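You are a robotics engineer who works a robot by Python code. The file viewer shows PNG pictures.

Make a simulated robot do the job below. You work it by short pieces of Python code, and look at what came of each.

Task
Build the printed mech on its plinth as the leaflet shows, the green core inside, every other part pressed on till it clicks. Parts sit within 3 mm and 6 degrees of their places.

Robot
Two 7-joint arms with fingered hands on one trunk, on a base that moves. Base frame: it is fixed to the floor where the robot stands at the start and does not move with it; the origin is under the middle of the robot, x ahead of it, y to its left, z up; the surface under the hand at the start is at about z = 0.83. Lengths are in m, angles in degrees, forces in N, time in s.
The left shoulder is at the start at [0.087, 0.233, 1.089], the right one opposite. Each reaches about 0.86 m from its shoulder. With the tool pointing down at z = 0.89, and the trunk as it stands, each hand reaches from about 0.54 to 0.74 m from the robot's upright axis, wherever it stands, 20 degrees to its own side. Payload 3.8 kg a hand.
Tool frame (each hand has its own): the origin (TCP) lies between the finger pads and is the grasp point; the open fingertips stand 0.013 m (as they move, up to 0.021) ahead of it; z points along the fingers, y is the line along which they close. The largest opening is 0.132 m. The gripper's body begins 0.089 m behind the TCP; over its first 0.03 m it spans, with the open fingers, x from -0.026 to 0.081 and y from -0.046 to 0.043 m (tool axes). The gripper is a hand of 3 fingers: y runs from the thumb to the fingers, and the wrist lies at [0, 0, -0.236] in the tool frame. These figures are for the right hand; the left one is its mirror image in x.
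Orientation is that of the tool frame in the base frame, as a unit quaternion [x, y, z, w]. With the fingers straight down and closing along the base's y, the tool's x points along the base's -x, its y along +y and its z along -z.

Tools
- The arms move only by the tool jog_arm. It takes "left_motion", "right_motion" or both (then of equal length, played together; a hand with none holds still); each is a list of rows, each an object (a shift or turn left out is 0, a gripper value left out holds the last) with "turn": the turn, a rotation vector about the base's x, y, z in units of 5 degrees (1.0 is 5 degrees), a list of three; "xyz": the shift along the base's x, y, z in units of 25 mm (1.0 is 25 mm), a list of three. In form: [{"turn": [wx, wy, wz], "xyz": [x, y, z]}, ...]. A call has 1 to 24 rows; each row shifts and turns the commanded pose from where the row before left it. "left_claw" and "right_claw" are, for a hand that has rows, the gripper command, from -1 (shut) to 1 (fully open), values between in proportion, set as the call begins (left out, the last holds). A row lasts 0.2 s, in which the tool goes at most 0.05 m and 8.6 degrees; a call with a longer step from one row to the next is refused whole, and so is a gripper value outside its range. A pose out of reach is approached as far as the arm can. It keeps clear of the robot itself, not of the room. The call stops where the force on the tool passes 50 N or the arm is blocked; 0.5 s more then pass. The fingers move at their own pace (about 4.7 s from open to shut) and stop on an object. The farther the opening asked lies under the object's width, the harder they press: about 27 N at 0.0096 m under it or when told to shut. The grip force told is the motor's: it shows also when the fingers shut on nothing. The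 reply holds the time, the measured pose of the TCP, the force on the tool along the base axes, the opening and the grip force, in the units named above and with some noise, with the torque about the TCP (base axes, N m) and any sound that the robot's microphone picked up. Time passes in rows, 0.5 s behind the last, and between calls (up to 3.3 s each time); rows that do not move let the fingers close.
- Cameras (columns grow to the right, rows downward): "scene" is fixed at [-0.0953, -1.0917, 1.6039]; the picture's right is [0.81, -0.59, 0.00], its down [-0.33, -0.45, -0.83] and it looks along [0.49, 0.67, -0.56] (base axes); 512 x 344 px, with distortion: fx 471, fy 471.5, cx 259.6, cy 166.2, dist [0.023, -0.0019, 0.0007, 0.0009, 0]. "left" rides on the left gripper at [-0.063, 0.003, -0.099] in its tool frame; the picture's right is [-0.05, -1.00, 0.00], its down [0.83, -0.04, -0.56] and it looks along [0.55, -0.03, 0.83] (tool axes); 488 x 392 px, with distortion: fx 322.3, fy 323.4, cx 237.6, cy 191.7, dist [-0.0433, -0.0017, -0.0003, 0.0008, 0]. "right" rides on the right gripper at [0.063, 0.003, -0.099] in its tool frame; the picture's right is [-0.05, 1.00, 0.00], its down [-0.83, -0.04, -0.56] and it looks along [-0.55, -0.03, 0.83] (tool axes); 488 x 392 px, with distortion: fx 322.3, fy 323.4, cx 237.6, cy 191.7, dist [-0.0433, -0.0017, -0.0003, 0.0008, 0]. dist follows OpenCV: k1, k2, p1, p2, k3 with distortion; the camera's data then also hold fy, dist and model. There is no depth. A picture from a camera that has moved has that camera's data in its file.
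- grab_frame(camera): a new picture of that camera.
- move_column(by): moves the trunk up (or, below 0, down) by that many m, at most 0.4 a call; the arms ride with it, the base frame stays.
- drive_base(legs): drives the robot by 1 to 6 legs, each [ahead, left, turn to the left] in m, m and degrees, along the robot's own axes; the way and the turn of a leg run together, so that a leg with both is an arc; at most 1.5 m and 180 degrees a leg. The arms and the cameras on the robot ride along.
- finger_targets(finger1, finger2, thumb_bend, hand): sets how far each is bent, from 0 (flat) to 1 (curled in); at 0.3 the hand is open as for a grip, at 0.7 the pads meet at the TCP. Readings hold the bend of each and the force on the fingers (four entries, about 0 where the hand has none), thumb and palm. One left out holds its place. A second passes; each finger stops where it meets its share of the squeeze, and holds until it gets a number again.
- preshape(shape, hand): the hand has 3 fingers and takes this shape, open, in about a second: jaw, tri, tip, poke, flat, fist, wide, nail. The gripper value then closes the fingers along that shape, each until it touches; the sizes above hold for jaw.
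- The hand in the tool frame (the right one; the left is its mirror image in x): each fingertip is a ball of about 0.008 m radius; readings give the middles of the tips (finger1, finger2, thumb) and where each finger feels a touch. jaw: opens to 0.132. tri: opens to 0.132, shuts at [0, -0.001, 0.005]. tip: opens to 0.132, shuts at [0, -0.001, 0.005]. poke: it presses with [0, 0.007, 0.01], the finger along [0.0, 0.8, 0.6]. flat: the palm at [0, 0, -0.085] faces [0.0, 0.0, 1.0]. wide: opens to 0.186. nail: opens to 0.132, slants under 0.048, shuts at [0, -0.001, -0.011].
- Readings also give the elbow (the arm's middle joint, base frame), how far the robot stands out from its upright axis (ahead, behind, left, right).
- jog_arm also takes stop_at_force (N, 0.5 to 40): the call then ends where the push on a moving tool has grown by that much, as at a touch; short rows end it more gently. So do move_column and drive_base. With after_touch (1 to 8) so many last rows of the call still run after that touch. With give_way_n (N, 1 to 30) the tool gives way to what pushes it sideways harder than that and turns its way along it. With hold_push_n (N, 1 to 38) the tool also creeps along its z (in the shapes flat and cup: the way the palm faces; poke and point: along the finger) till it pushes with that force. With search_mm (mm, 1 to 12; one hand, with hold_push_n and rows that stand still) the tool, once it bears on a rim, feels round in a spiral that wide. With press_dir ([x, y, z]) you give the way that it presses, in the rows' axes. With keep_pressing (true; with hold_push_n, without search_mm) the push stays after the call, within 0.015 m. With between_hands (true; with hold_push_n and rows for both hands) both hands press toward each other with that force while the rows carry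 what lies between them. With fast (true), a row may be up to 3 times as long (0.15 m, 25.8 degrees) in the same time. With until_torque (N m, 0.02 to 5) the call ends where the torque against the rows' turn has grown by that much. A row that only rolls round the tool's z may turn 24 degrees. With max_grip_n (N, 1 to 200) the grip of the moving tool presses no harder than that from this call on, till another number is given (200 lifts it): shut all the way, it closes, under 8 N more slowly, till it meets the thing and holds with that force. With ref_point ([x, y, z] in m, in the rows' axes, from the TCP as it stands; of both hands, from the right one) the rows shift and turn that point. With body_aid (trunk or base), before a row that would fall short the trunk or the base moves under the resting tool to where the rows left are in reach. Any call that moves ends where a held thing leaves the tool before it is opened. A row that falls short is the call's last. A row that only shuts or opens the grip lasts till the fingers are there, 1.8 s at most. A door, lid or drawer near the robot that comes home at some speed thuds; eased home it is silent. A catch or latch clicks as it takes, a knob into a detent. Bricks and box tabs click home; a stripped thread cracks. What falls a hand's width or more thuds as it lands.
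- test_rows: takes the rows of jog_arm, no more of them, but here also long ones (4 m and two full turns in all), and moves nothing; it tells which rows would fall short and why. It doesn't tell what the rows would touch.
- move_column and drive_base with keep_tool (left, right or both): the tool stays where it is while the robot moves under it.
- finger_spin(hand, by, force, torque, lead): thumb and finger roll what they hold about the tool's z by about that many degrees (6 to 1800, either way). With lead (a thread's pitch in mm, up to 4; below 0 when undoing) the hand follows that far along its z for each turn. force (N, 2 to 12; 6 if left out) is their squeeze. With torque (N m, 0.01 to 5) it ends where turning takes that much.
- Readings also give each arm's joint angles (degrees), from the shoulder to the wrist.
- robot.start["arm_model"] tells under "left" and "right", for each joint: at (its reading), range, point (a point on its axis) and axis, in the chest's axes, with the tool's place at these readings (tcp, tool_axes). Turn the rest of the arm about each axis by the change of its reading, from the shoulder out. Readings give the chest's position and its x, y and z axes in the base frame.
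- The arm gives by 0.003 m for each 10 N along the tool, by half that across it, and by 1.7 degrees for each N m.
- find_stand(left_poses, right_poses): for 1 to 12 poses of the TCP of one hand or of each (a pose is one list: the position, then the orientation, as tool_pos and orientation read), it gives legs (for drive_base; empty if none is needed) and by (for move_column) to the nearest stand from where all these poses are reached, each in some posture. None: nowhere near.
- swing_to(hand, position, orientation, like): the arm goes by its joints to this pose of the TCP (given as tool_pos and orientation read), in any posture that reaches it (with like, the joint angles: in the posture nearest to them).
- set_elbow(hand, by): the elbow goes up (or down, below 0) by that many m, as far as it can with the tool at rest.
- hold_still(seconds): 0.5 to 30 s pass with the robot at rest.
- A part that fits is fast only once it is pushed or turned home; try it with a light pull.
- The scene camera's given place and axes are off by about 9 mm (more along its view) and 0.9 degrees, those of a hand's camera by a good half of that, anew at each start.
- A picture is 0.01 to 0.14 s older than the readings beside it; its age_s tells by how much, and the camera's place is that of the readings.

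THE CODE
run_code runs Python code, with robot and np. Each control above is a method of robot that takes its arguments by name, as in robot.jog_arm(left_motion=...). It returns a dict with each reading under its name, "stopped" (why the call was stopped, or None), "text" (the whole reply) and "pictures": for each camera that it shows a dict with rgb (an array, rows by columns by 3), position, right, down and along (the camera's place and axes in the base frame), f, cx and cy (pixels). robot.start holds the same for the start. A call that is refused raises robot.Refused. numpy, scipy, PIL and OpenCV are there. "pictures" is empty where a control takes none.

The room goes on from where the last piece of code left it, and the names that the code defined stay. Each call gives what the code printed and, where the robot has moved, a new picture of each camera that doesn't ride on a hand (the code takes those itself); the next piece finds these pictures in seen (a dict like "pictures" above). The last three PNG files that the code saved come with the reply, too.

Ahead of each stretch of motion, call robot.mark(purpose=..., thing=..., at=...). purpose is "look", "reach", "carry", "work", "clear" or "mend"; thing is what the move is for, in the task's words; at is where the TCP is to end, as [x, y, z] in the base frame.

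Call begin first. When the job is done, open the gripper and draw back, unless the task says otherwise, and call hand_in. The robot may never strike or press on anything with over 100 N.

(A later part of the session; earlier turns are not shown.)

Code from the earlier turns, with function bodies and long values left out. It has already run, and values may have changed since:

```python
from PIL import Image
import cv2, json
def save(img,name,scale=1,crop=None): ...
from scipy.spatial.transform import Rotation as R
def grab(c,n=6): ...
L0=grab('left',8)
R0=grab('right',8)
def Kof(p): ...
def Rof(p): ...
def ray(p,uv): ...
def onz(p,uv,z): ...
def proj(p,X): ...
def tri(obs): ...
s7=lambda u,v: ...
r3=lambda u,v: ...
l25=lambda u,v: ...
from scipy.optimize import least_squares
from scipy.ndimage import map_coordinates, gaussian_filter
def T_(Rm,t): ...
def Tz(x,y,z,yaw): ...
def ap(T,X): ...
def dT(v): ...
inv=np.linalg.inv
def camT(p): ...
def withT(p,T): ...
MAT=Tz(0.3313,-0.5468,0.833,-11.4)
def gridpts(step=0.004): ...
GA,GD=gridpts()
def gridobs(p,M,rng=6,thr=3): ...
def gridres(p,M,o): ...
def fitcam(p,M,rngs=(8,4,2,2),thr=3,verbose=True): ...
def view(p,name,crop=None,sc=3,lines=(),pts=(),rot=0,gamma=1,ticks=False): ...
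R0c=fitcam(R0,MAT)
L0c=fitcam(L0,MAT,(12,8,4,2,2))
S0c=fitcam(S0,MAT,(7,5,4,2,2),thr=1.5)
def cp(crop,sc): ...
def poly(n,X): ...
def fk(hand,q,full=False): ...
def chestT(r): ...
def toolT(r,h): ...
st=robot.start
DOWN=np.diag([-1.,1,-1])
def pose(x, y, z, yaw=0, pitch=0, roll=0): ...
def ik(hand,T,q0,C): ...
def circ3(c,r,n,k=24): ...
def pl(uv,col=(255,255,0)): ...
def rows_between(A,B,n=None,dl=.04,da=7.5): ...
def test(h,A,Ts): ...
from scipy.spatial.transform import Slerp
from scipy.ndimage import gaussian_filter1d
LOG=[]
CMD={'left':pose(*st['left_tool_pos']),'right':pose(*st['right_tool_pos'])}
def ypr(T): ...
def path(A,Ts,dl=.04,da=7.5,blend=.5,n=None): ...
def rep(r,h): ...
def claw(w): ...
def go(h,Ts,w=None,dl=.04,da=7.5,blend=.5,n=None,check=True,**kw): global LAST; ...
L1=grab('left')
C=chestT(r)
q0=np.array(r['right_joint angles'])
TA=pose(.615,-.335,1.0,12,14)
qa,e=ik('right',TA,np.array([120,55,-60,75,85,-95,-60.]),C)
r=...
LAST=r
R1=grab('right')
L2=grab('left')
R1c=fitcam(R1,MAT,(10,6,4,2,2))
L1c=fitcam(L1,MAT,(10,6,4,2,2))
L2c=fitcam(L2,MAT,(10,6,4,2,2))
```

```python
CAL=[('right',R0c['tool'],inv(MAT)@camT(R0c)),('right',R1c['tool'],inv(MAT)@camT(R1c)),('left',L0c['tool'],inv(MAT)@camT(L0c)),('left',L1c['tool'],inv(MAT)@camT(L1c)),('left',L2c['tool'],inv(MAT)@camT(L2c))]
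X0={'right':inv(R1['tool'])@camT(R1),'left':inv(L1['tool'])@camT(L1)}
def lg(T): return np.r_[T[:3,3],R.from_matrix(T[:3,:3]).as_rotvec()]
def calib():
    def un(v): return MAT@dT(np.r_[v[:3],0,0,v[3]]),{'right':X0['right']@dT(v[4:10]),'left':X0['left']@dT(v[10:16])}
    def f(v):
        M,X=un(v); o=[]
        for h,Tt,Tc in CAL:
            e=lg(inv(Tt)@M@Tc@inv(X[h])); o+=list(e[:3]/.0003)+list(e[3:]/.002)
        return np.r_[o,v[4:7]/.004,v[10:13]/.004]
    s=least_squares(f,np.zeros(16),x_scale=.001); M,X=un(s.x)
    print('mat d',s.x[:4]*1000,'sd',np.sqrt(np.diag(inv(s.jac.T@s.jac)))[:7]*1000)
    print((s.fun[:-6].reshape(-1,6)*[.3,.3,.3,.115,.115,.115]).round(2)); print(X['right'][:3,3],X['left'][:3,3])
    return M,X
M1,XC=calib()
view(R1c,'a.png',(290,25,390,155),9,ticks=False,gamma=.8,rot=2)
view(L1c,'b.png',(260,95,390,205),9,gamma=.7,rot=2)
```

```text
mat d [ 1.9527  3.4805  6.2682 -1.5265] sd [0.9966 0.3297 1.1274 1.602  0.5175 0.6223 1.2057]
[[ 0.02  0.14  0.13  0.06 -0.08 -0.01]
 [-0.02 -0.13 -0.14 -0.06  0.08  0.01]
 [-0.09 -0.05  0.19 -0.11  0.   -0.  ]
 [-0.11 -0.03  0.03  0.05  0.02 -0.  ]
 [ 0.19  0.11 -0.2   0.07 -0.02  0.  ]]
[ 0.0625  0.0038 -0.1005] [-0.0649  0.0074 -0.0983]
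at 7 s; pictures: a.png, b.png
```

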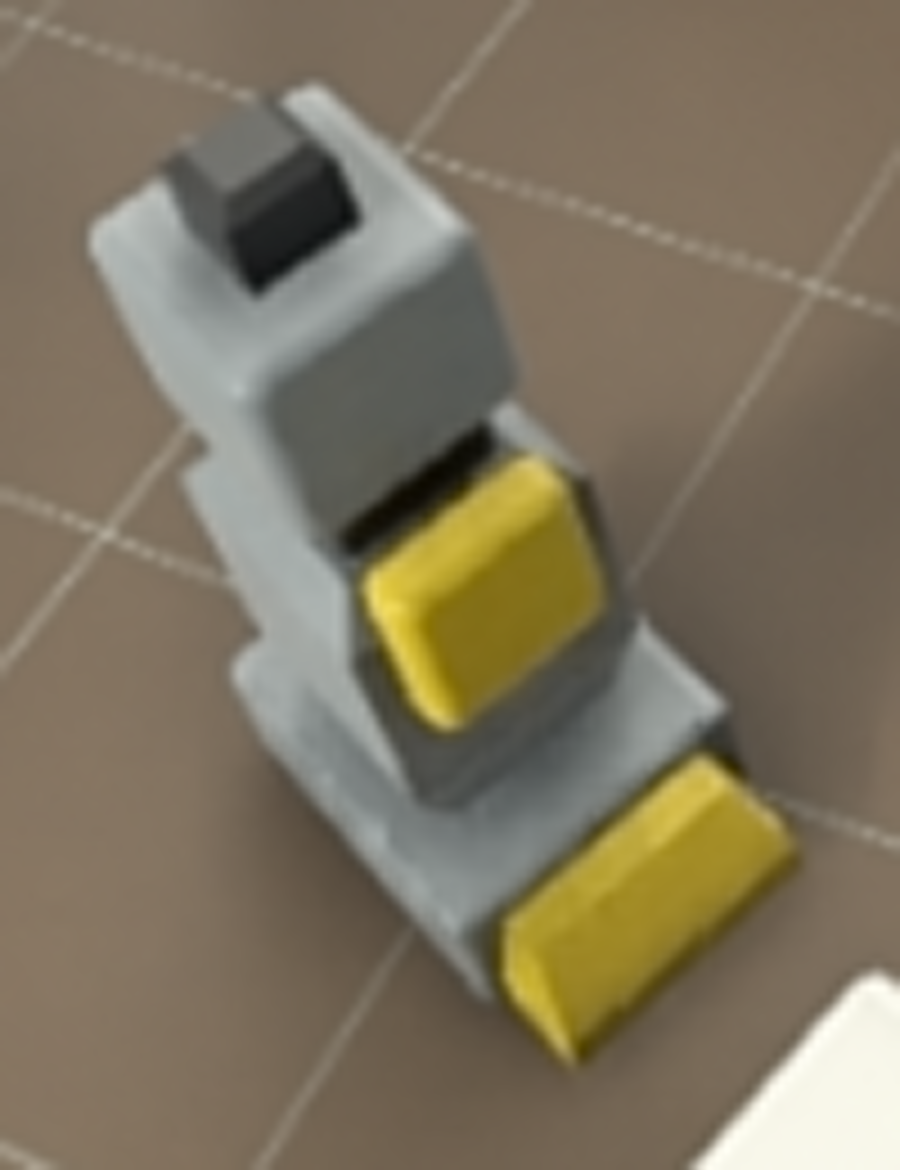

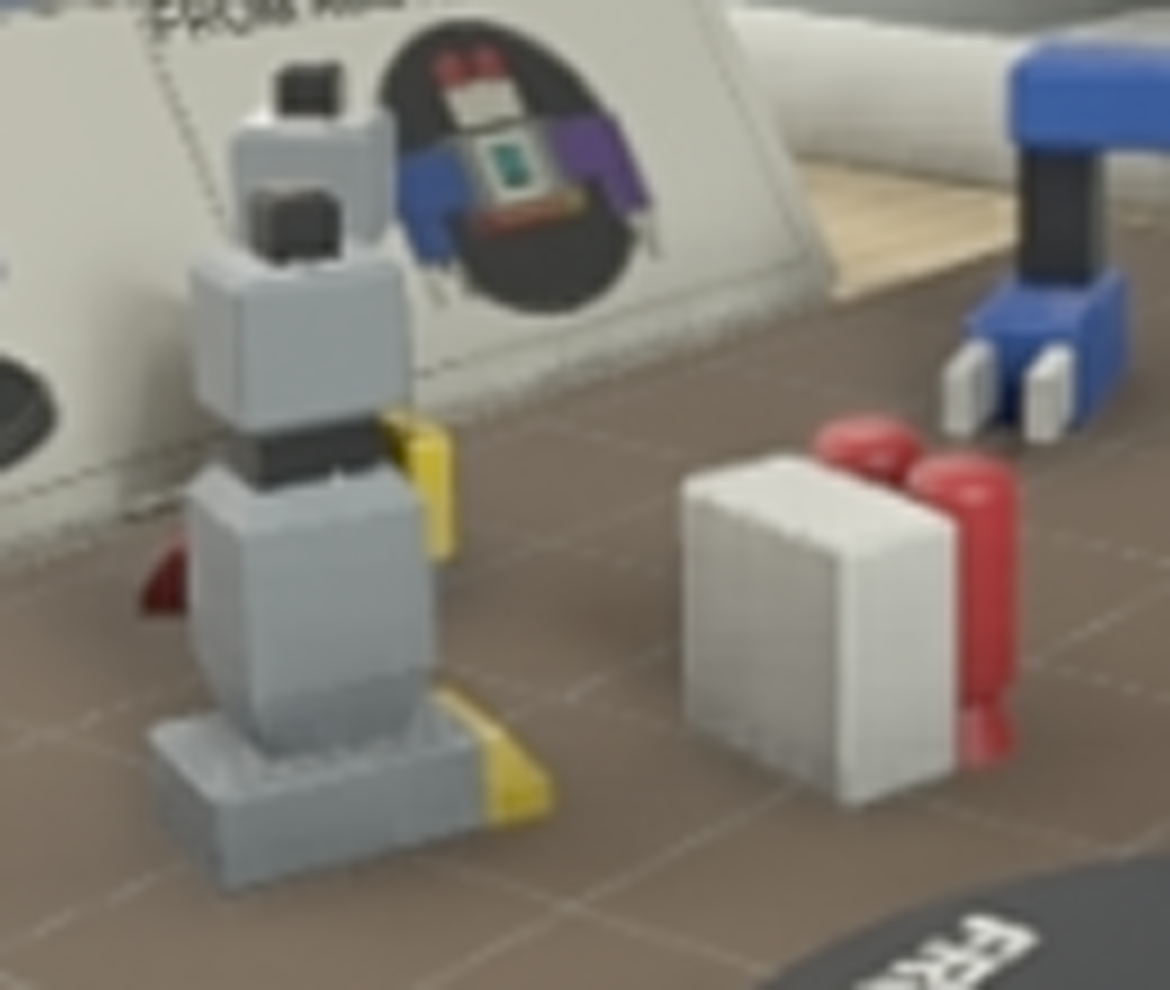

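```python
BW=M1@inv(MAT)
# prims: ('b',x0,x1,y0,y1,z0,z1[,use]) box ; ('c',axis,a,b,r,lo,hi[,use]) cylinder ; mm
def samples(prims,eye,spec=None,step=1.5):
    Pn=[];Dn=[];sp=[];k=0
    for pr in prims:
        if len(pr)>7 and not pr[7]: continue
        if pr[0]=='b':
            B=np.array(pr[1:7],float).reshape(3,2)
            for ax in range(3):
                o=[i for i in range(3) if i!=ax]; Ln=B[ax,1]-B[ax,0]
                n=spec[k] if spec else max(2,int((Ln-2.4)/step)); sp.append(n); k+=1
                m=min(1.5,Ln*.25); t=np.linspace(B[ax,0]+m,B[ax,1]-m,n)
                for i in(0,1):
                    for j in(0,1):
                        X=np.zeros((n,3)); X[:,ax]=t; X[:,o[0]]=B[o[0],i]; X[:,o[1]]=B[o[1],j]; D=np.zeros((n,3)); D[:,ax]=1; Pn.append(X);Dn.append(D)
        else:
            ax,a,b,r,lo,hi=pr[1:7]; o=[i for i in range(3) if i!=ax]
            n=spec[k] if spec else int(np.clip(2*np.pi*r/step,16,120)); sp.append(n); k+=1; t=np.arange(n)*2*np.pi/n
            for z in(lo,hi):
                X=np.zeros((n,3));D=np.zeros((n,3)); X[:,ax]=z; X[:,o[0]]=a+r*np.cos(t); X[:,o[1]]=b+r*np.sin(t); D[:,o[0]]=-np.sin(t); D[:,o[1]]=np.cos(t); Pn.append(X);Dn.append(D)
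            n=spec[k] if spec else max(2,int((hi-lo)/step)); sp.append(n); k+=1
            e=eye[o]-[a,b]; dd=np.linalg.norm(e); an=np.arctan2(e[1],e[0]); da=np.arccos(min(1,r/dd))
            for sg in(-1,1):
                X=np.zeros((n,3));D=np.zeros((n,3)); X[:,ax]=np.linspace(lo+.5,hi-.5,n); X[:,o[0]]=a+r*np.cos(an+sg*da); X[:,o[1]]=b+r*np.sin(an+sg*da); D[:,ax]=1; Pn.append(X);Dn.append(D)
    return np.vstack(Pn),np.vstack(Dn),sp
def hidden(prims,eye,X,eps=.12):
    H=np.zeros(len(X),bool); D=eye-X; D=np.where(np.abs(D)<1e-9,1e-9,D)
    for pr in prims:
        if pr[0]=='b':
            B=np.array(pr[1:7],float).reshape(3,2)+[eps,-eps]; t0=(B[:,0]-X)/D; t1=(B[:,1]-X)/D
            a=np.minimum(t0,t1).max(1); b=np.maximum(t0,t1).min(1); H|=(a<b)&(b>0)&(a<1)
        else:
            ax,ca,cb,r,lo,hi=pr[1:7]; o=[i for i in range(3) if i!=ax]
            if hi-lo<2*eps: continue
            Pp=X[:,o]-[ca,cb]; d=D[:,o]; A=(d*d).sum(1); Bq=(Pp*d).sum(1); Cq=(Pp*Pp).sum(1)-(r-eps)**2; ds=Bq*Bq-A*Cq; sq=np.sqrt(np.maximum(ds,0))
            t0=(lo+eps-X[:,ax])/D[:,ax]; t1=(hi-eps-X[:,ax])/D[:,ax]
            a=np.maximum((-Bq-sq)/A,np.minimum(t0,t1)); b=np.minimum((-Bq+sq)/A,np.maximum(t0,t1)); H|=(ds>0)&(a<b)&(b>0)&(a<1)
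    return H
def tealmask(p):
    if 'teal' not in p:
        im=p['rgbf']; m=((im[...,1]>im[...,0]*1.3+3)&(im[...,2]>im[...,0]*1.1)&(im[...,2]<im[...,1]*1.2)&(im[...,2]>im[...,1]*.6)).astype(np.uint8)
        p['teal']=cv2.dilate(cv2.morphologyEx(m,cv2.MORPH_CLOSE,np.ones((5,5))),np.ones((5,5)))>0
    return p['teal']
def vis(p,prims,T,occ=(),teal=True):
    eye=ap(inv(T),p['position'])*1000; X,D,sp=samples(prims,eye); ok=~hidden(prims,eye,X); Xw=ap(T,X/1000)
    for pr,To in occ: ok&=~hidden(pr,ap(inv(To),p['position'])*1000,ap(inv(To),Xw)*1000)
    c=(Xw-p['position'])@Rof(p); ok&=(c[:,2]>.02)&(np.abs(c[:,:2]).max(1)<c[:,2])
    uv=proj(p,Xw); t=proj(p,ap(T,(X+D*.5)/1000))-uv; ln=np.linalg.norm(t,axis=1,keepdims=True); t/=ln+1e-9
    h,w=p['rgbf'].shape[:2]; ok&=(uv[:,0]>3)&(uv[:,0]<w-4)&(uv[:,1]>3)&(uv[:,1]<h-4)
    q=np.clip(uv.round(),0,[w-1,h-1]).astype(int)
    if teal: ok&=~tealmask(p)[q[:,1],q[:,0]]
    if 'mask' in p: ok&=~p['mask'][q[:,1],q[:,0]]
    return ok,uv,t,ln[:,0]*2,sp
def edgeobs(p,prims,T,rng,occ=(),thr=4,teal=True):
    ok,uv,t,ln,sp=vis(p,prims,T,occ,teal); idx=np.where(ok)[0]
    n=np.c_[-t[:,1],t[:,0]][idx]; s=np.arange(-rng-1,rng+1.01,.2)
    if not len(idx): return idx,uv[idx],n,np.zeros(0),sp
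    pr=0
    for k in(-.7,0,.7):
        q=uv[idx,None]+s[None,:,None]*n[:,None]+k*t[idx,None]
        pr=pr+np.stack([map_coordinates(p['rgbf'][...,c],[q[...,1],q[...,0]],order=1,mode='nearest') for c in range(3)],-1)/3
    g=gaussian_filter1d(pr,2.2,axis=1,order=1,mode='nearest')*5; Y=g@[.3,.59,.11]
    G=np.sqrt(Y**2+.25*((g-Y[...,None])**2).sum(-1))
    pk=np.zeros_like(G); pk[:,1:-1]=(G[:,1:-1]>=G[:,:-2])&(G[:,1:-1]>G[:,2:])
    sc=pk*G*np.exp(-.5*(s/rng)**2)*(np.abs(s)<=rng); k=np.clip(sc.argmax(1),1,len(s)-2); ii=np.arange(len(k))
    a,b,c=G[ii,k-1],G[ii,k],G[ii,k+1]; o=s[k]+.1*(a-c)/np.minimum(a-2*b+c,-1e-9)
    gd=(sc[ii,k]>0)&(b>thr); wt=np.sqrt(np.minimum(b/20,1)*np.minimum(ln[idx]*1.5/1.5,1))
    return idx[gd],(uv[idx]+o[:,None]*n)[gd],n[gd],wt[gd],sp
def edgeres(p,prims,T,ob):
    idx,q,n,wt,sp=ob
    if not len(idx): return np.zeros(0)
    X,_,_=samples(prims,ap(inv(T),p['position'])*1000,sp)
    return ((proj(p,ap(T,X[idx]/1000))-q)*n).sum(1)*wt
def fit(model,par,insts,free=(),dof=(0,1,5),rngs=(4,3,2,1.5,1.5),teal=True,verbose=True,prior=(3,3,3,3,3,5),thr=4):
    # insts: list of (T, [pics], occ)
    par=dict(par); p0=np.array([par[k] for k in free],float); nd=len(dof); v=np.zeros(nd*len(insts)+len(free)); dof=list(dof)
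    def un(v):
        pp=dict(par); pp.update({k:float(x) for k,x in zip(free,p0+v[nd*len(insts):])}); Ts=[]
        for i,ins in enumerate(insts):
            d=np.zeros(6); d[dof]=v[i*nd:(i+1)*nd]; Ts.append(ins[0]@dT(np.r_[d[:3]/1000,np.radians(d[3:])]))
        return pp,Ts
    pw=np.r_[np.tile(.3/np.array(prior)[dof],len(insts)),np.ones(len(free))*.3/2]
    for rg in rngs:
        pp,Ts=un(v); pr=model(pp)
        OB=[[edgeobs(p,pr,T,rg if p['f']<400 else max(1,rg/2),ins[2] if len(ins)>2 else (),teal=teal,thr=thr) for p in ins[1]] for T,ins in zip(Ts,insts)]
        def f(v):
            pp,Ts=un(v); pr=model(pp)
            return np.concatenate([edgeres(p,pr,T,o) for T,ins,ob in zip(Ts,insts,OB) for p,o in zip(ins[1],ob)]+[v*pw])
        s=least_squares(f,v,loss='cauchy',f_scale=max(.3,rg/5),max_nfev=15); v=s.x
    pp,Ts=un(v)
    if verbose:
        sd=np.sqrt(np.diag(np.linalg.pinv(s.jac.T@s.jac)))*.5
        print('n',[[len(o[0]) for o in ob] for ob in OB],'med',np.median(abs(s.fun)).round(2),{k:round(pp[k],1) for k in free})
        for i,T in enumerate(Ts): print('  ',show(T),'d',v[i*nd:(i+1)*nd].round(2),'sd',sd[i*nd:(i+1)*nd].round(2))
    return pp,Ts
def show(T): return 'xyz %s zyx %s'%((T[:3,3]*1000).round(2),R.from_matrix(T[:3,:3]).as_euler('ZYX',degrees=True).round(2))
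def over(p,items,size=600,rot=None,gamma=.75,teal=False,mg=8,only=None):
    L=[];U=[]
    for i,(pr,T) in enumerate(items):
        ok,uv,t,ln,sp=vis(p,pr,T,[it for j,it in enumerate(items) if j!=i],teal)
        L+=[(u-a*l*.4,u+a*l*.4,(255,0,255) if i==0 else (0,255,255)) for u,a,l in zip(uv[ok],t[ok],ln[ok])]
        if only is None or i<only: U.append(uv[ok])
    U=np.vstack(U)
    if not len(U): return np.zeros((size,size,3),np.uint8)
    c=(U.max(0)+U.min(0))/2; hw=(U.max(0)-U.min(0)).max()/2+mg
    a=view(p,None,(c[0]-hw,c[1]-hw,c[0]+hw,c[1]+hw),size/(2*hw+1),lines=L,gamma=gamma,rot=(2 if p['down'][2]>0 else 0) if rot is None else rot)
    o=np.zeros((size,size,3),np.uint8); a=a[:size,:size]; o[:a.shape[0],:a.shape[1]]=a; return o
def sheet(name,ims,cols=3):
    cols=min(cols,len(ims))
    while len(ims)%cols: ims=ims+[np.zeros_like(ims[0])]
    Image.fromarray(np.vstack([np.hstack(ims[i:i+cols]) for i in range(0,len(ims),cols)])).save(name)
def bx(cx,cy,lx,ly,z0,z1,use=1): return ('b',cx-lx/2,cx+lx/2,cy-ly/2,cy+ly/2,z0,z1,use)
def m_leg(p): return [bx(p['fc'],0,p['fx'],p['fy'],0,p['fz']),bx(0,0,p['sx']-3,p['sy']-3,p['fz'],p['s0'],0),bx(p['sc'],0,p['sx'],p['sy'],p['s0'],p['s1']),bx(0,0,p['sx']-3,p['sy']-3,p['s1'],p['k0'],0),bx(0,0,p['kx'],p['ky'],p['k0'],p['t0']),bx(0,0,p['tx'],p['ty'],p['t0'],p['t1']),bx(p['pc'],0,p['px'],p['py'],p['t1'],p['p1']),('b',11,p['nx'],-p['ny']/2,p['ny']/2,p['n0'],p['n1']),('b',17,27,-13,13,0,7,0)]
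PL=dict(fc=0,fx=35,fy=28,fz=12,sc=0,sx=25,sy=23,s0=19,s1=45,k0=48,kx=17,ky=16,t0=55,t1=76,tx=22,ty=20,pc=0,px=8,py=8,p1=83.5,nx=17,ny=18,n0=37,n1=54)
TY=Tz(.640,-.251,.833,-124); TR=Tz(.694,-.3275,.833,25)
_,(TY,TR)=fit(m_leg,PL,[(TY,[R0c,R1c,L1c,S0c]),(TR,[R0c,R1c,L1c,S0c],[(m_leg(PL),TY)])])
PL,(TY,TR)=fit(m_leg,PL,[(TY,[R0c,R1c,L1c,S0c]),(TR,[R0c,R1c,L1c,S0c],[(m_leg(PL),TY)])],free=list(PL),rngs=(3,2,1.5,1.2))
sheet('a.png',[over(p,[(m_leg(PL),T)],520) for T in(TY,TR) for p in(R0c,R1c,L1c)])
def m_plinth(p): return [('c',2,p['cx'],p['cy'],p['r'],0,p['h'],p.get('use',1)),bx(0,p['d'],p['a'],p['b'],p['h0'],p['h1']),bx(0,-p['d'],p['b'],p['a'],p['h0'],p['h1'])]
PP=dict(cx=0,cy=0,r=70,h=17.5,h0=18,d=22,a=10,b=16,h1=26)
PP,(TP,)=fit(m_plinth,PP,[(Tz(.4818,-.194,.833,-11.4),[R0c,L0c,L1c,S0c])],free=list(PP))
sheet('b.png',[over(p,[(m_plinth(PP),TP)],520) for p in(R0c,L0c,L1c)]+[over(p,[(m_plinth(PP)[1:],TP)],520) for p in(R0c,L0c,L1c)])
```

```text
n [[290, 286, 307, 350], [342, 315, 109, 321]] med 0.27 {}
   xyz [ 639.85 -252.06  833.  ] zyx [-123.43    0.      0.  ] d [0.96 0.47 0.57] sd [0.09 0.06 0.27]
   xyz [ 695.49 -328.27  833.  ] zyx [23.98  0.    0.  ] d [ 1.02 -1.33 -1.02] sd [0.11 0.06 0.33]
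n [[309, 320, 326, 348], [351, 299, 103, 317]] med 0.17 {'fc': 0.6, 'fx': 36.2, 'fy': 27.6, 'fz': 12.2, 'sc': -0.1, 'sx': 23.8, 'sy': 22.1, 's0': 17.9, 's1': 45.9, 'k0': 50.4, 'kx': 17.5, 'ky': 15.9, 't0': 52.6, 't1': 77.9, 'tx': 21.8, 'ty': 18.4, 'pc': 0.1, 'px': 8.4, 'py': 8.9, 'p1': 85.9, 'nx': 16.7, 'ny': 14.4, 'n0': 36.7, 'n1': 53.1}
   xyz [ 640.   -251.52  833.  ] zyx [-122.48    0.      0.  ] d [-0.53 -0.17  0.95] sd [0.11 0.05 0.21]
   xyz [ 695.09 -328.25  833.  ] zyx [25.39  0.    0.  ] d [-0.35  0.18  1.41] sd [0.12 0.06 0.3 ]
n [[131, 165, 204, 173]] med 0.16 {'cx': -0.5, 'cy': 2.7, 'r': 69.3, 'h': 17.7, 'h0': 18.0, 'd': 22.0, 'a': 10.2, 'b': 16.3, 'h1': 26.6}
   xyz [ 481.79 -193.95  833.  ] zyx [-11.4   0.    0. ] d [-0.02  0.05  0.  ] sd [0.05 0.09 0.13]
at 7 s; pictures: a.png, b.png
```

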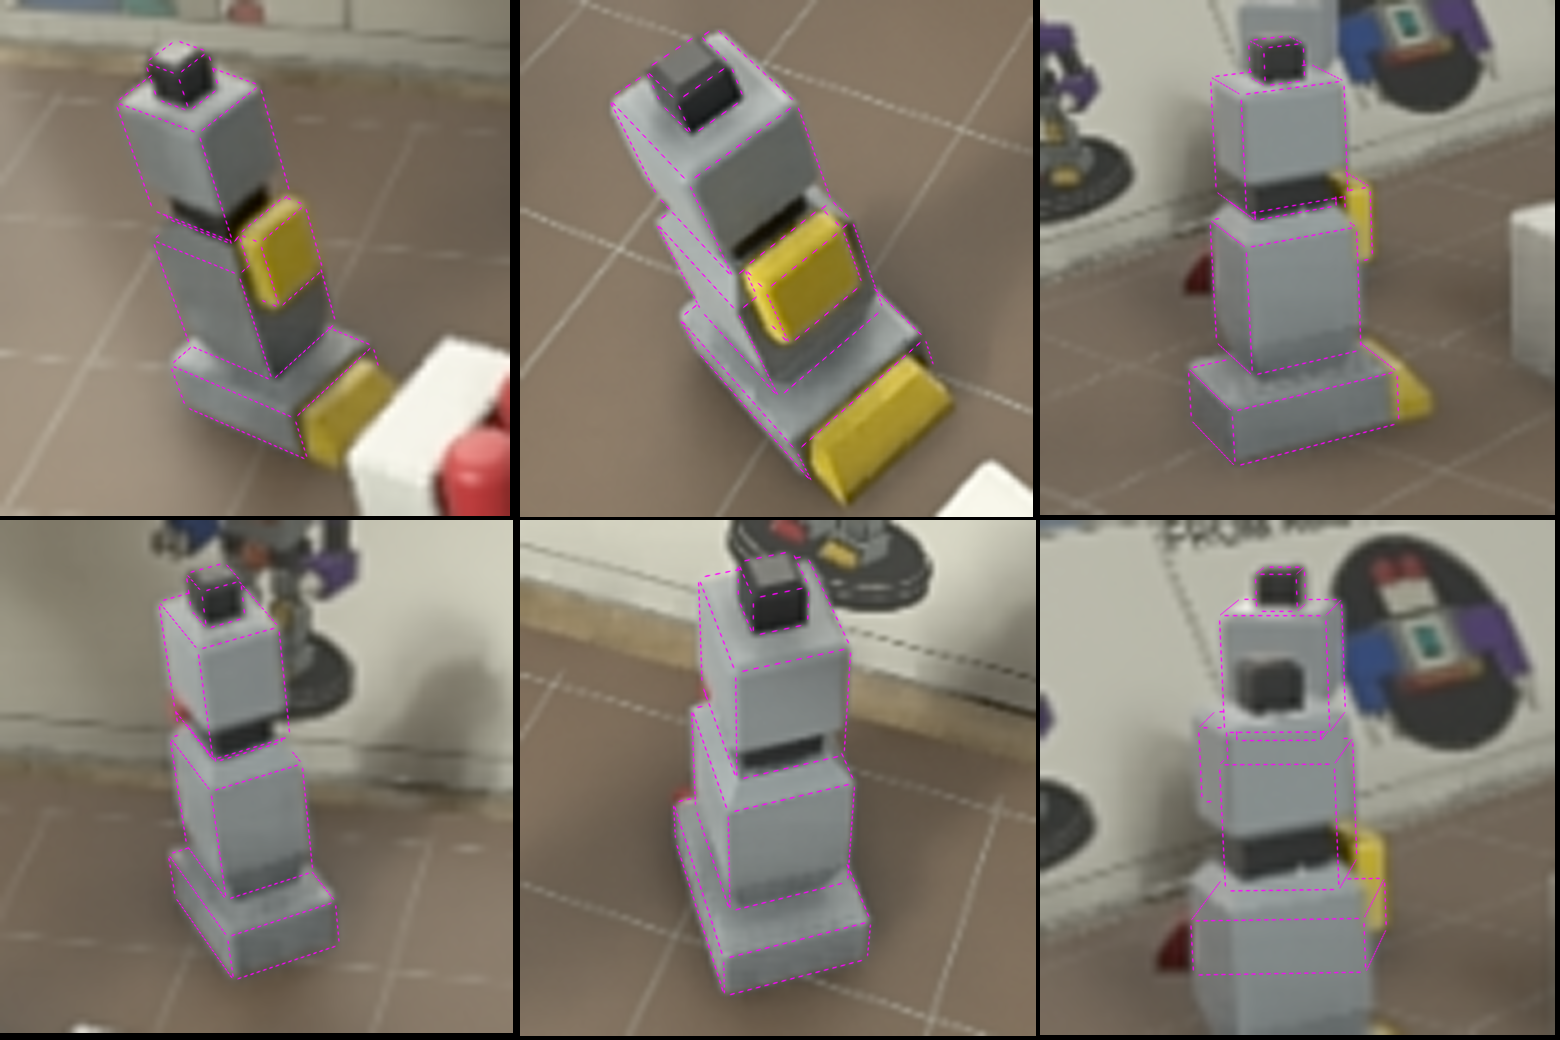

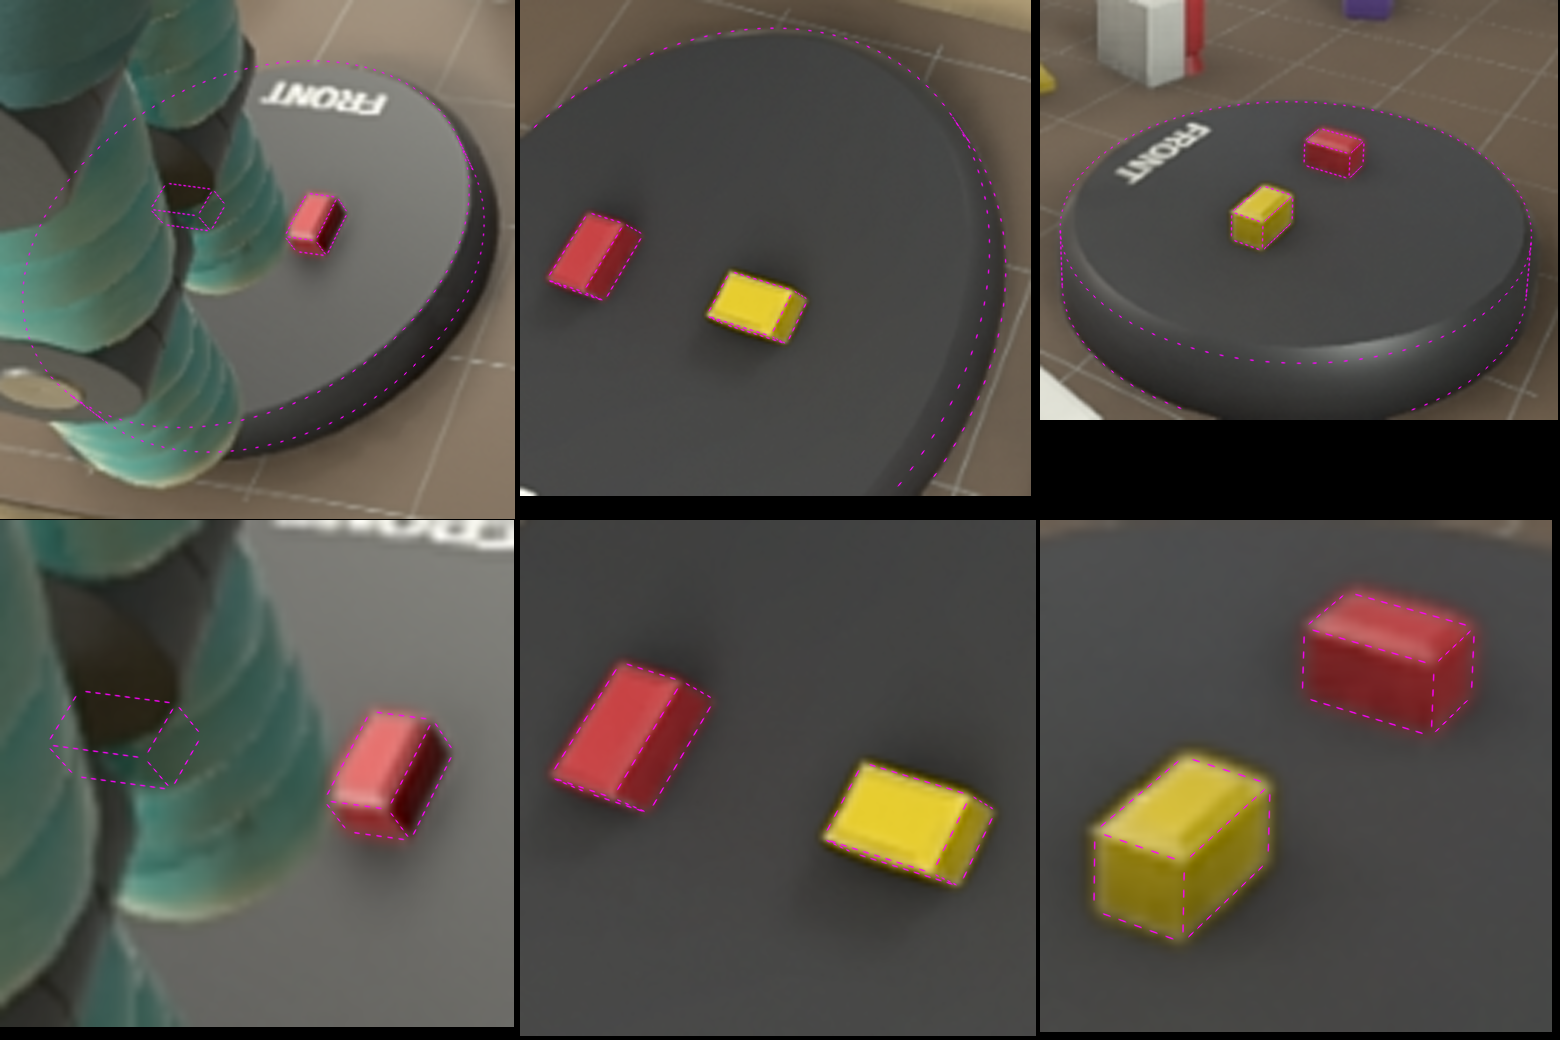

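```python
PL.update(t0=57,k0=49.5,kx=19,ky=17,ty=19)
PL,(TY,TR)=fit(m_leg,PL,[(TY,[R0c,R1c,L1c,S0c]),(TR,[R0c,R1c,L1c,S0c],[(m_leg(PL),TY)])],free=[k for k in PL if k not in('sc','pc')],rngs=(2,1.5,1.2))
PP.update(cy=0,cx=0,r=72)
PP,(TP,)=fit(m_plinth,PP,[(TP,[R0c,L0c,L1c,S0c])],free=list(PP),rngs=(3,2,1.5))
def snap(h,cal=False,n=6,verbose=True,rngs=(5,3,2,1.5)):
    p=grab(h,n); p['tool']=toolT(LAST,h); p['given']=camT(p)
    q=withT(p,inv(BW)@p['tool']@XC[h])
    try: q=fitcam(q,MAT,rngs,verbose=verbose)
    except Exception as e: print('no grid',e); return q
    if cal: CAL.append((h,p['tool'],inv(MAT)@camT(q)))
    return q
def gp(x,y,z,yaw=0,pitch=0): return pose(x/1000,y/1000,z/1000,yaw,pitch)
def up(T,dz,dx=0,dy=0):
    T=T.copy(); T[:3,3]+=np.array([dx,dy,dz])/1000; return T
G=gp(0,0,72)
r=go('right',[up(BW@TR@G,60,-8),up(BW@TR@G,32)],w=.044,n=13)
R2=snap('right',True); L3=snap('left')
M1,XC=calib(); BW=M1@inv(MAT)
print(r['right_fingertips'])
view(R2,'r.png',sc=2.5,rot=2); view(L3,'l.png',sc=2.5,rot=2)
```

```text
n [[309, 332, 341, 355], [354, 313, 137, 318]] med 0.16 {'fc': 0.6, 'fx': 36.1, 'fy': 27.5, 'fz': 12.2, 'sx': 23.9, 'sy': 22.0, 's0': 17.9, 's1': 46.0, 'k0': 50.6, 'kx': 18.6, 'ky': 16.3, 't0': 58.6, 't1': 77.8, 'tx': 21.0, 'ty': 19.0, 'px': 8.3, 'py': 8.8, 'p1': 86.0, 'nx': 16.7, 'ny': 14.3, 'n0': 36.7, 'n1': 53.2}
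   xyz [ 639.91 -251.56  833.  ] zyx [-122.35    0.      0.  ] d [ 0.08 -0.05  0.13] sd [0.06 0.05 0.21]
   xyz [ 695.06 -328.17  833.  ] zyx [25.3  0.   0. ] d [ 0.    0.09 -0.09] sd [0.09 0.05 0.28]
n [[133, 149, 200, 175]] med 0.11 {'cx': -0.2, 'cy': 0.1, 'r': 71.7, 'h': 15.2, 'h0': 18.0, 'd': 22.0, 'a': 10.2, 'b': 16.3, 'h1': 26.6}
   xyz [ 481.79 -193.95  833.  ] zyx [-11.4   0.    0. ] d [ 0. -0. -0.] sd [0.05 0.09 0.13]
right t 9.9 stop None pos [ 0.6978 -0.3263  0.9413] ypr [24.96  0.25  0.06] F [0.5, 0.3, 0.6] M [-0.03, 0.01, 0.0] open 0.044 grip 0.0 [0.0, 0.0, 0.0, 0.1, 0.0, 0.0] q [119.2, 39.9, -59.8, 11.0, 75.3, -100.0, -118.0]
    {"right joints allow a turn about the tool's z of": [290.0, -50.0]}
n 161 med 0.05 d mm [ 1.4578  0.8211 -1.3519] deg [ 0.1003 -0.0202  0.0606]
n 446 med 0.066 d mm [-0.2991 -0.1236 -0.0219] deg [0.0803 0.0997 0.0857]
mat d [ 0.868   3.4681  5.6382 -4.3472] sd [0.9623 0.3268 1.0848 1.425  0.5033 0.5667 1.1643]
[[-0.15  0.13  0.67  0.06 -0.11 -0.03]
 [-0.05 -0.8   0.25 -0.03  0.05 -0.01]
 [-0.08  0.01  0.23 -0.03  0.    0.03]
 [-0.12 -0.07  0.01  0.01  0.02 -0.02]
 [ 0.19  0.08 -0.22  0.03 -0.02 -0.02]
 [ 0.2   0.68 -0.93 -0.03  0.07  0.04]]
[ 0.0632  0.0041 -0.1005] [-0.0653  0.0068 -0.0977]
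[[0.0117, 0.0301, 0.0052], [-0.0119, 0.0296, 0.0047], [0.0004, -0.0314, 0.0039]]
at 10 s; pictures: scene, r.png, l.png
```

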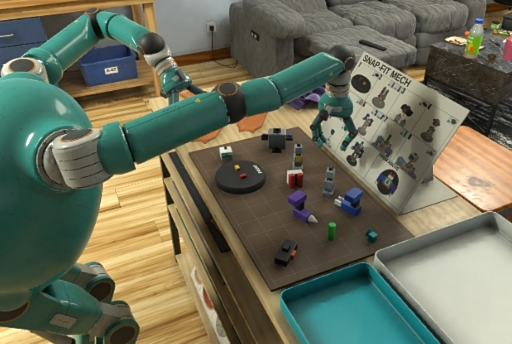

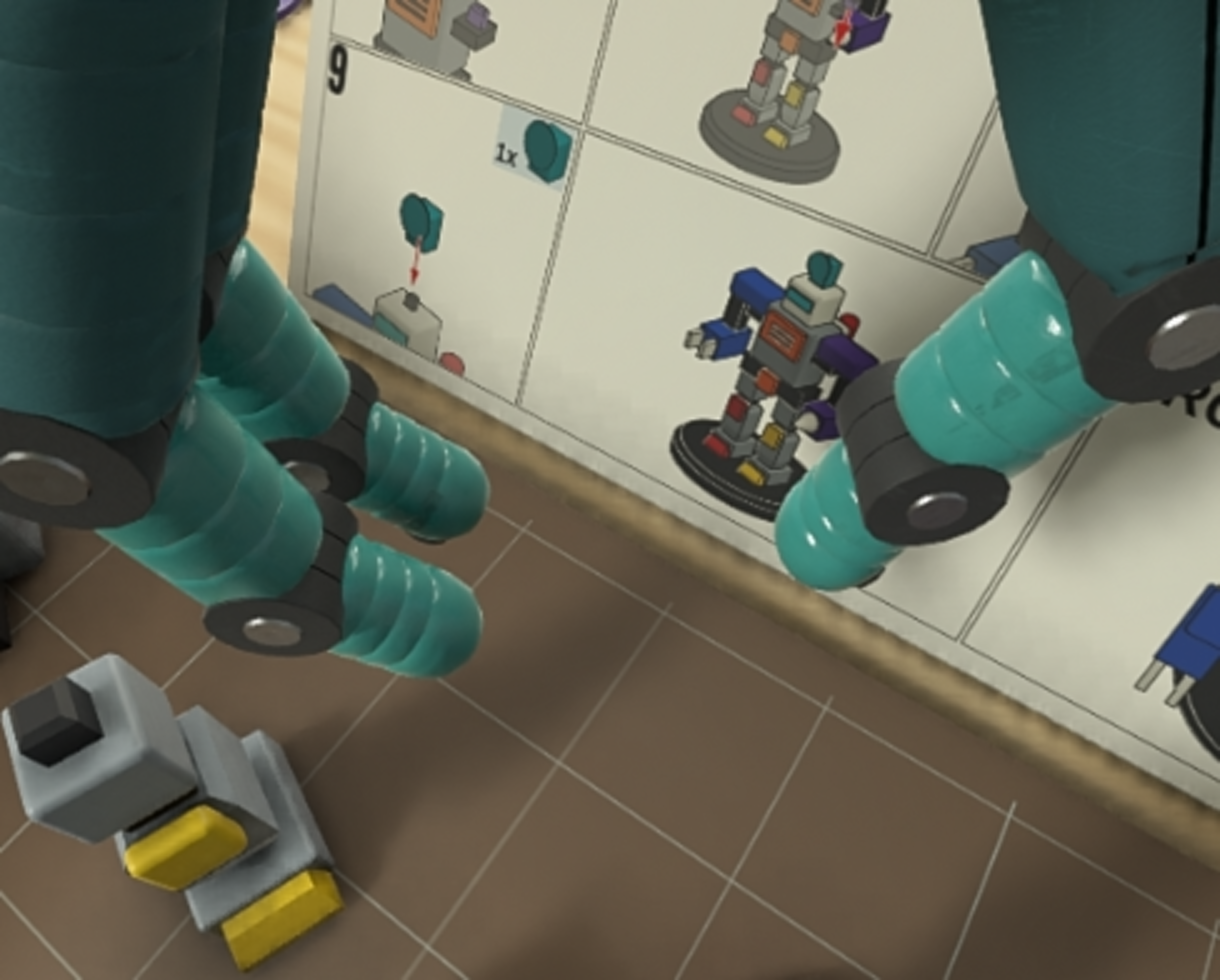

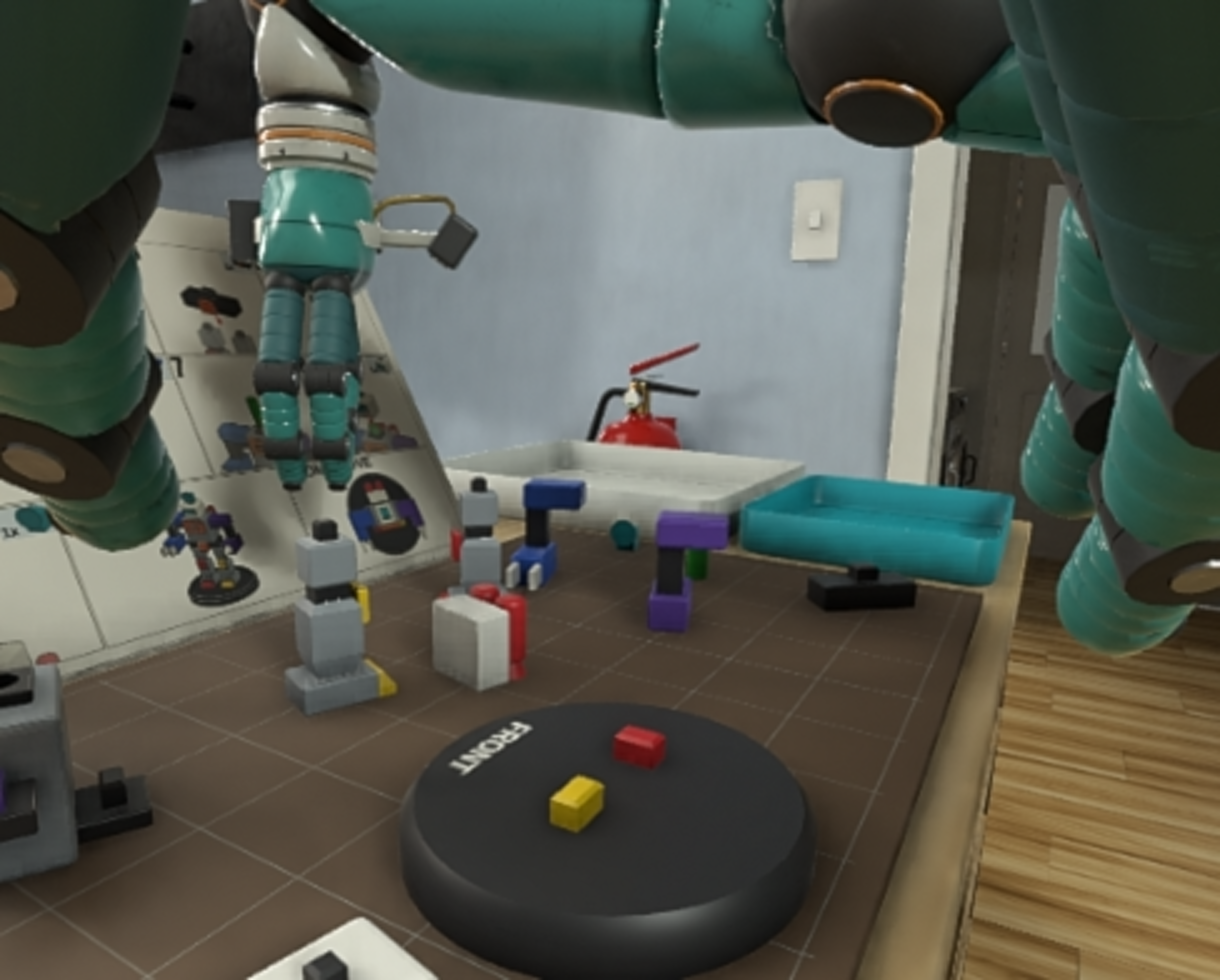

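```python
print(r['text'])
S1=withT(grab('scene',12),camT(S0c))
view(S1,'s.png',(205,115,395,275),7,gamma=.8)
lr=lambda u,v:np.array([487-((u+.5)/2.5-.5),391-((v+.5)/2.5-.5)])
X,e=tri([(L3,lr(479,480)),(S1,np.array([331.5,167.]))]); print(X,e)
view(L3,'l.png',(250,120,340,210),11,gamma=.7,rot=2)
```

```text
clock: 9.9
left_tool_pos: [0.446, -0.0548, 0.9852]
left_orientation: [0.731, -0.563, 0.305, 0.235]
left_wrist_force: [0.3, 0.4, -0.2]
left_torque: [0.02, 0.02, 0.04]
left_opening: 0.132
left_finger_force: 0.0
left_shape: jaw
left_bend: [0.3, 0.3, 0.3]
left_finger forces: [0.1, 0.1, 0.0, 0.1, 0.0, 0.1]
left_fingertips: [[-0.0123, 0.074, 0.0048], [0.0124, 0.0736, 0.0051], [0.0004, -0.0744, 0.0041]]
left_joint angles: [117.3, 63.5, -72.2, 123.5, -88.8, 45.7, 106.3]
left_elbow: [0.3562, 0.4045, 1.1478]
right_tool_pos: [0.6978, -0.3263, 0.9413]
right_orientation: [-0.216, 0.976, 0.001, 0.002]
right_wrist_force: [0.5, 0.3, 0.6]
right_torque: [-0.03, 0.01, 0.0]
right_opening: 0.044
right_finger_force: 0.0
right_shape: jaw
right_bend: [0.57, 0.57, 0.56]
right_finger forces: [0.0, 0.0, 0.0, 0.1, 0.0, 0.0]
right_fingertips: [[0.0117, 0.0301, 0.0052], [-0.0119, 0.0296, 0.0047], [0.0004, -0.0314, 0.0039]]
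right_joint angles: [119.2, 39.9, -59.8, 11.0, 75.3, -100.0, -118.0]
right_elbow: [0.4029, -0.2806, 1.1293]
right joints allow a turn about the tool's z of: [290.0, -50.0]
trunk travel left (down, up): [-0.377, 0.105]
robot x, y, heading: [-0.0021, -0.0014, 0.0]
stands out: [0.736, 0.28, 0.464, 0.394]
chest position: [0.0406, 0.0006, 1.0774]
chest axes: [[0.894, -0.0001, -0.4481], [0.0, 1.0, -0.0002], [0.4481, 0.0002, 0.894]]
[ 0.6339 -0.3926  0.9181] [array([0.3, 0.4]), array([-0.1,  0.3])]
at 10 s; pictures: s.png, l.png
```

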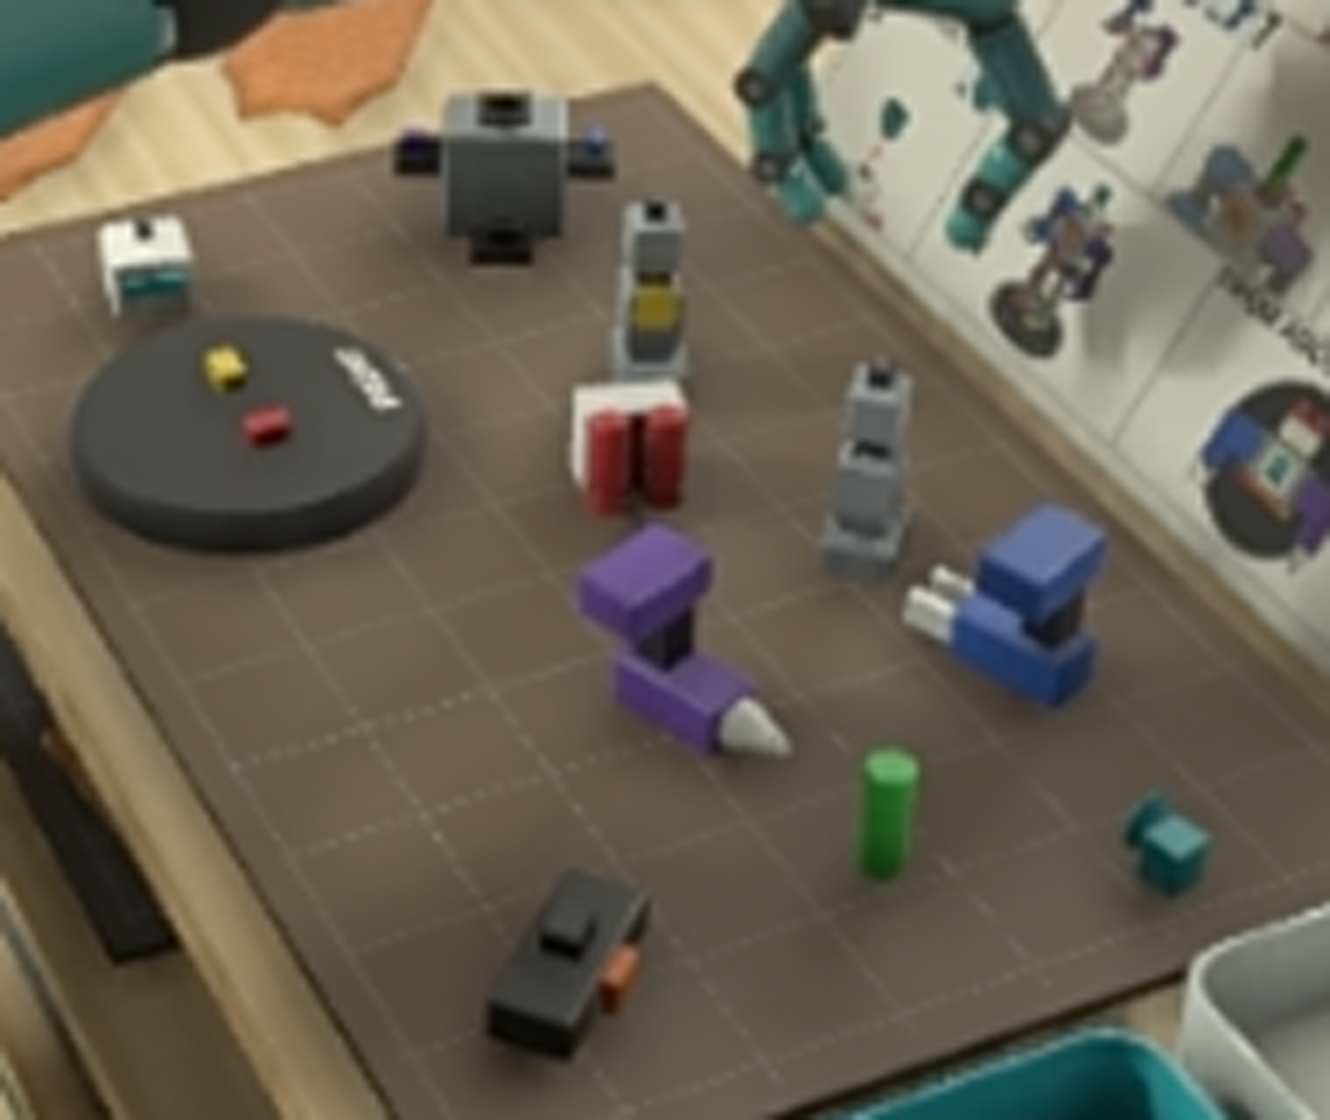

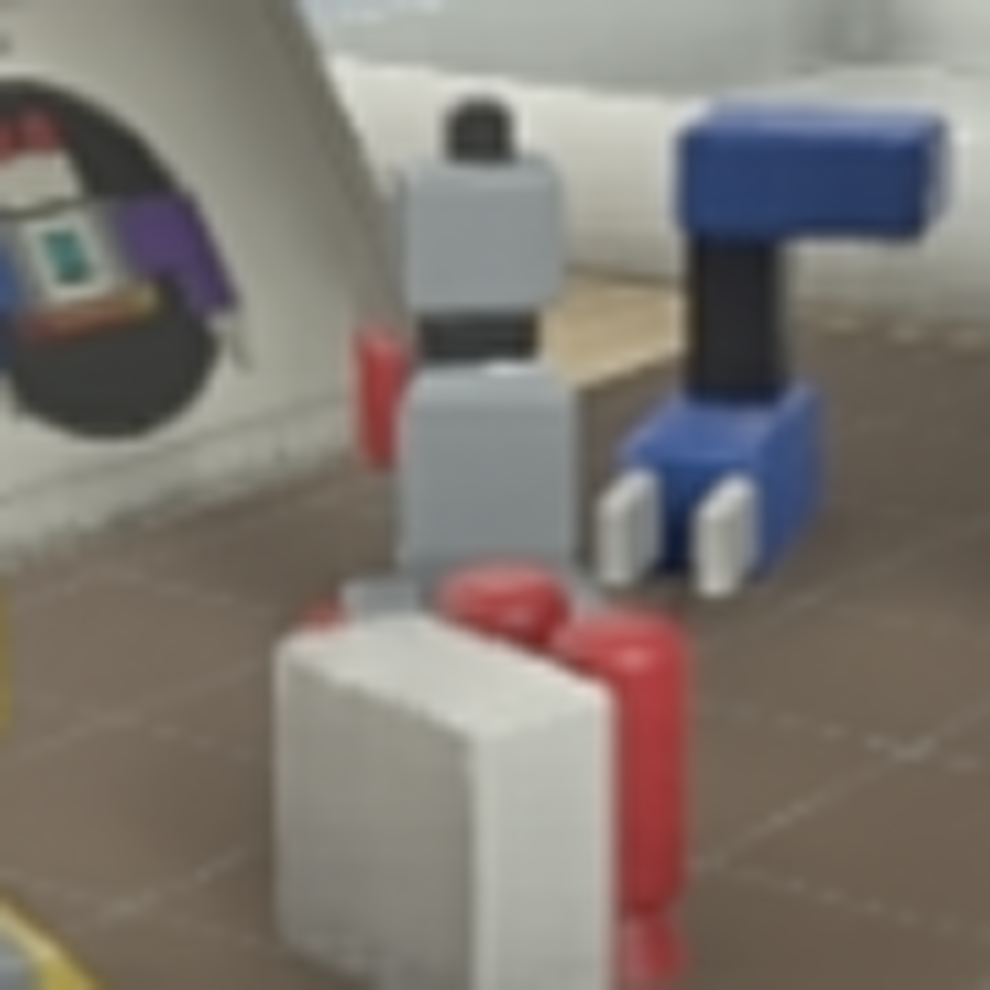

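```python
print((inv(R2['tool'])@R2['given'])[:3])
_,(TR,)=fit(m_leg,PL,[(Tz(.634,-.3926,.833,33),[L3,S1])],rngs=(3,2,1.5,1.2))
robot.mark(purpose='reach',thing='red leg',at=(BW@TR@G)[:3,3].tolist())
r=go('right',[up(BW@TR@G,50,20,20),up(BW@TR@G,30)],n=6)
R3=snap('right',True); L3=snap('left'); print((inv(R3['tool'])@R3['given'])[:3])
M1,XC=calib(); BW=M1@inv(MAT)
_,(TR,)=fit(m_leg,PL,[(TR,[R3,L3,S1])],rngs=(4,3,2,1.5,1.2))
def toolW(p,h='right'): return camT(p)@inv(XC[h])
print('leg in tool',show(inv(toolW(R3)@inv(gp(0,0,0)))@TR))
def tiplines(p,TW,tips,r=.0083):
    L=[]
    for t in ap(TW,tips): L+=pl(proj(p,circ3(t,r,t-p['position'])))
    return L
view(R3,'r.png',sc=2.5,rot=2,lines=tiplines(R3,toolW(R3),r['right_fingertips']))
sheet('a.png',[over(p,[(m_leg(PL),TR)],520) for p in(R3,L3,S1)])
```

```text
[[-0.0505 -0.8304 -0.5548  0.0644]
 [ 0.9987 -0.0428 -0.0269  0.0039]
 [-0.0014 -0.5555  0.8315 -0.0999]]
n [[347, 324]] med 0.14 {}
   xyz [ 632.55 -390.47  833.  ] zyx [30.32  0.    0.  ] d [-0.05  2.57 -2.68] sd [0.16 0.27 0.94]
right t 11.5 stop None pos [ 0.6347 -0.3895  0.9406] ypr [29.8  -0.06 -0.22] F [-0.4, -0.1, 0.0] M [-0.01, 0.0, 0.01] open 0.044 grip 0.2 [0.1, 0.0, 0.1, 0.0, 0.0, 0.1] q [103.7, 65.1, -52.7, 55.5, 82.1, -105.1, -106.5]
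    {"right joints allow a turn about the tool's z of": [280.0, -60.0]}
n 259 med 0.053 d mm [-0.5996 -0.4705  0.6202] deg [-0.1234  0.0439  0.0462]
n 451 med 0.063 d mm [0.0783 0.0595 0.0665] deg [-0.0032 -0.0986  0.0772]
[[-0.0542 -0.8294 -0.556   0.0628]
 [ 0.9985 -0.0461 -0.0286  0.0016]
 [-0.002  -0.5568  0.8307 -0.0982]]
mat d [ 0.6137  3.4981  5.904  -4.5726] sd [0.8994 0.3187 1.0417 1.3551 0.493  0.5609 1.0932]
[[-0.07  0.25  0.52  0.07 -0.08 -0.03]
 [-0.06 -0.69  0.06 -0.01  0.08 -0.02]
 [-0.08 -0.03  0.21 -0.03  0.    0.03]
 [-0.12 -0.04  0.02  0.01  0.02 -0.02]
 [ 0.18  0.1  -0.21  0.03 -0.02 -0.02]
 [ 0.24  0.81 -1.08 -0.01  0.1   0.04]
 [-0.11 -0.35  0.49 -0.04 -0.1   0.01]]
[ 0.0634  0.0041 -0.1005] [-0.0651  0.0069 -0.0979]
n [[248, 325, 336]] med 0.17 {}
   xyz [ 632.65 -390.07  833.  ] zyx [35.23  0.    0.  ] d [0.29 0.3  4.9 ] sd [0.05 0.04 0.25]
leg in tool xyz [   0.47    1.87 -101.2 ] zyx [5.18 0.02 0.18]
at 11 s; pictures: scene, r.png, a.png
```

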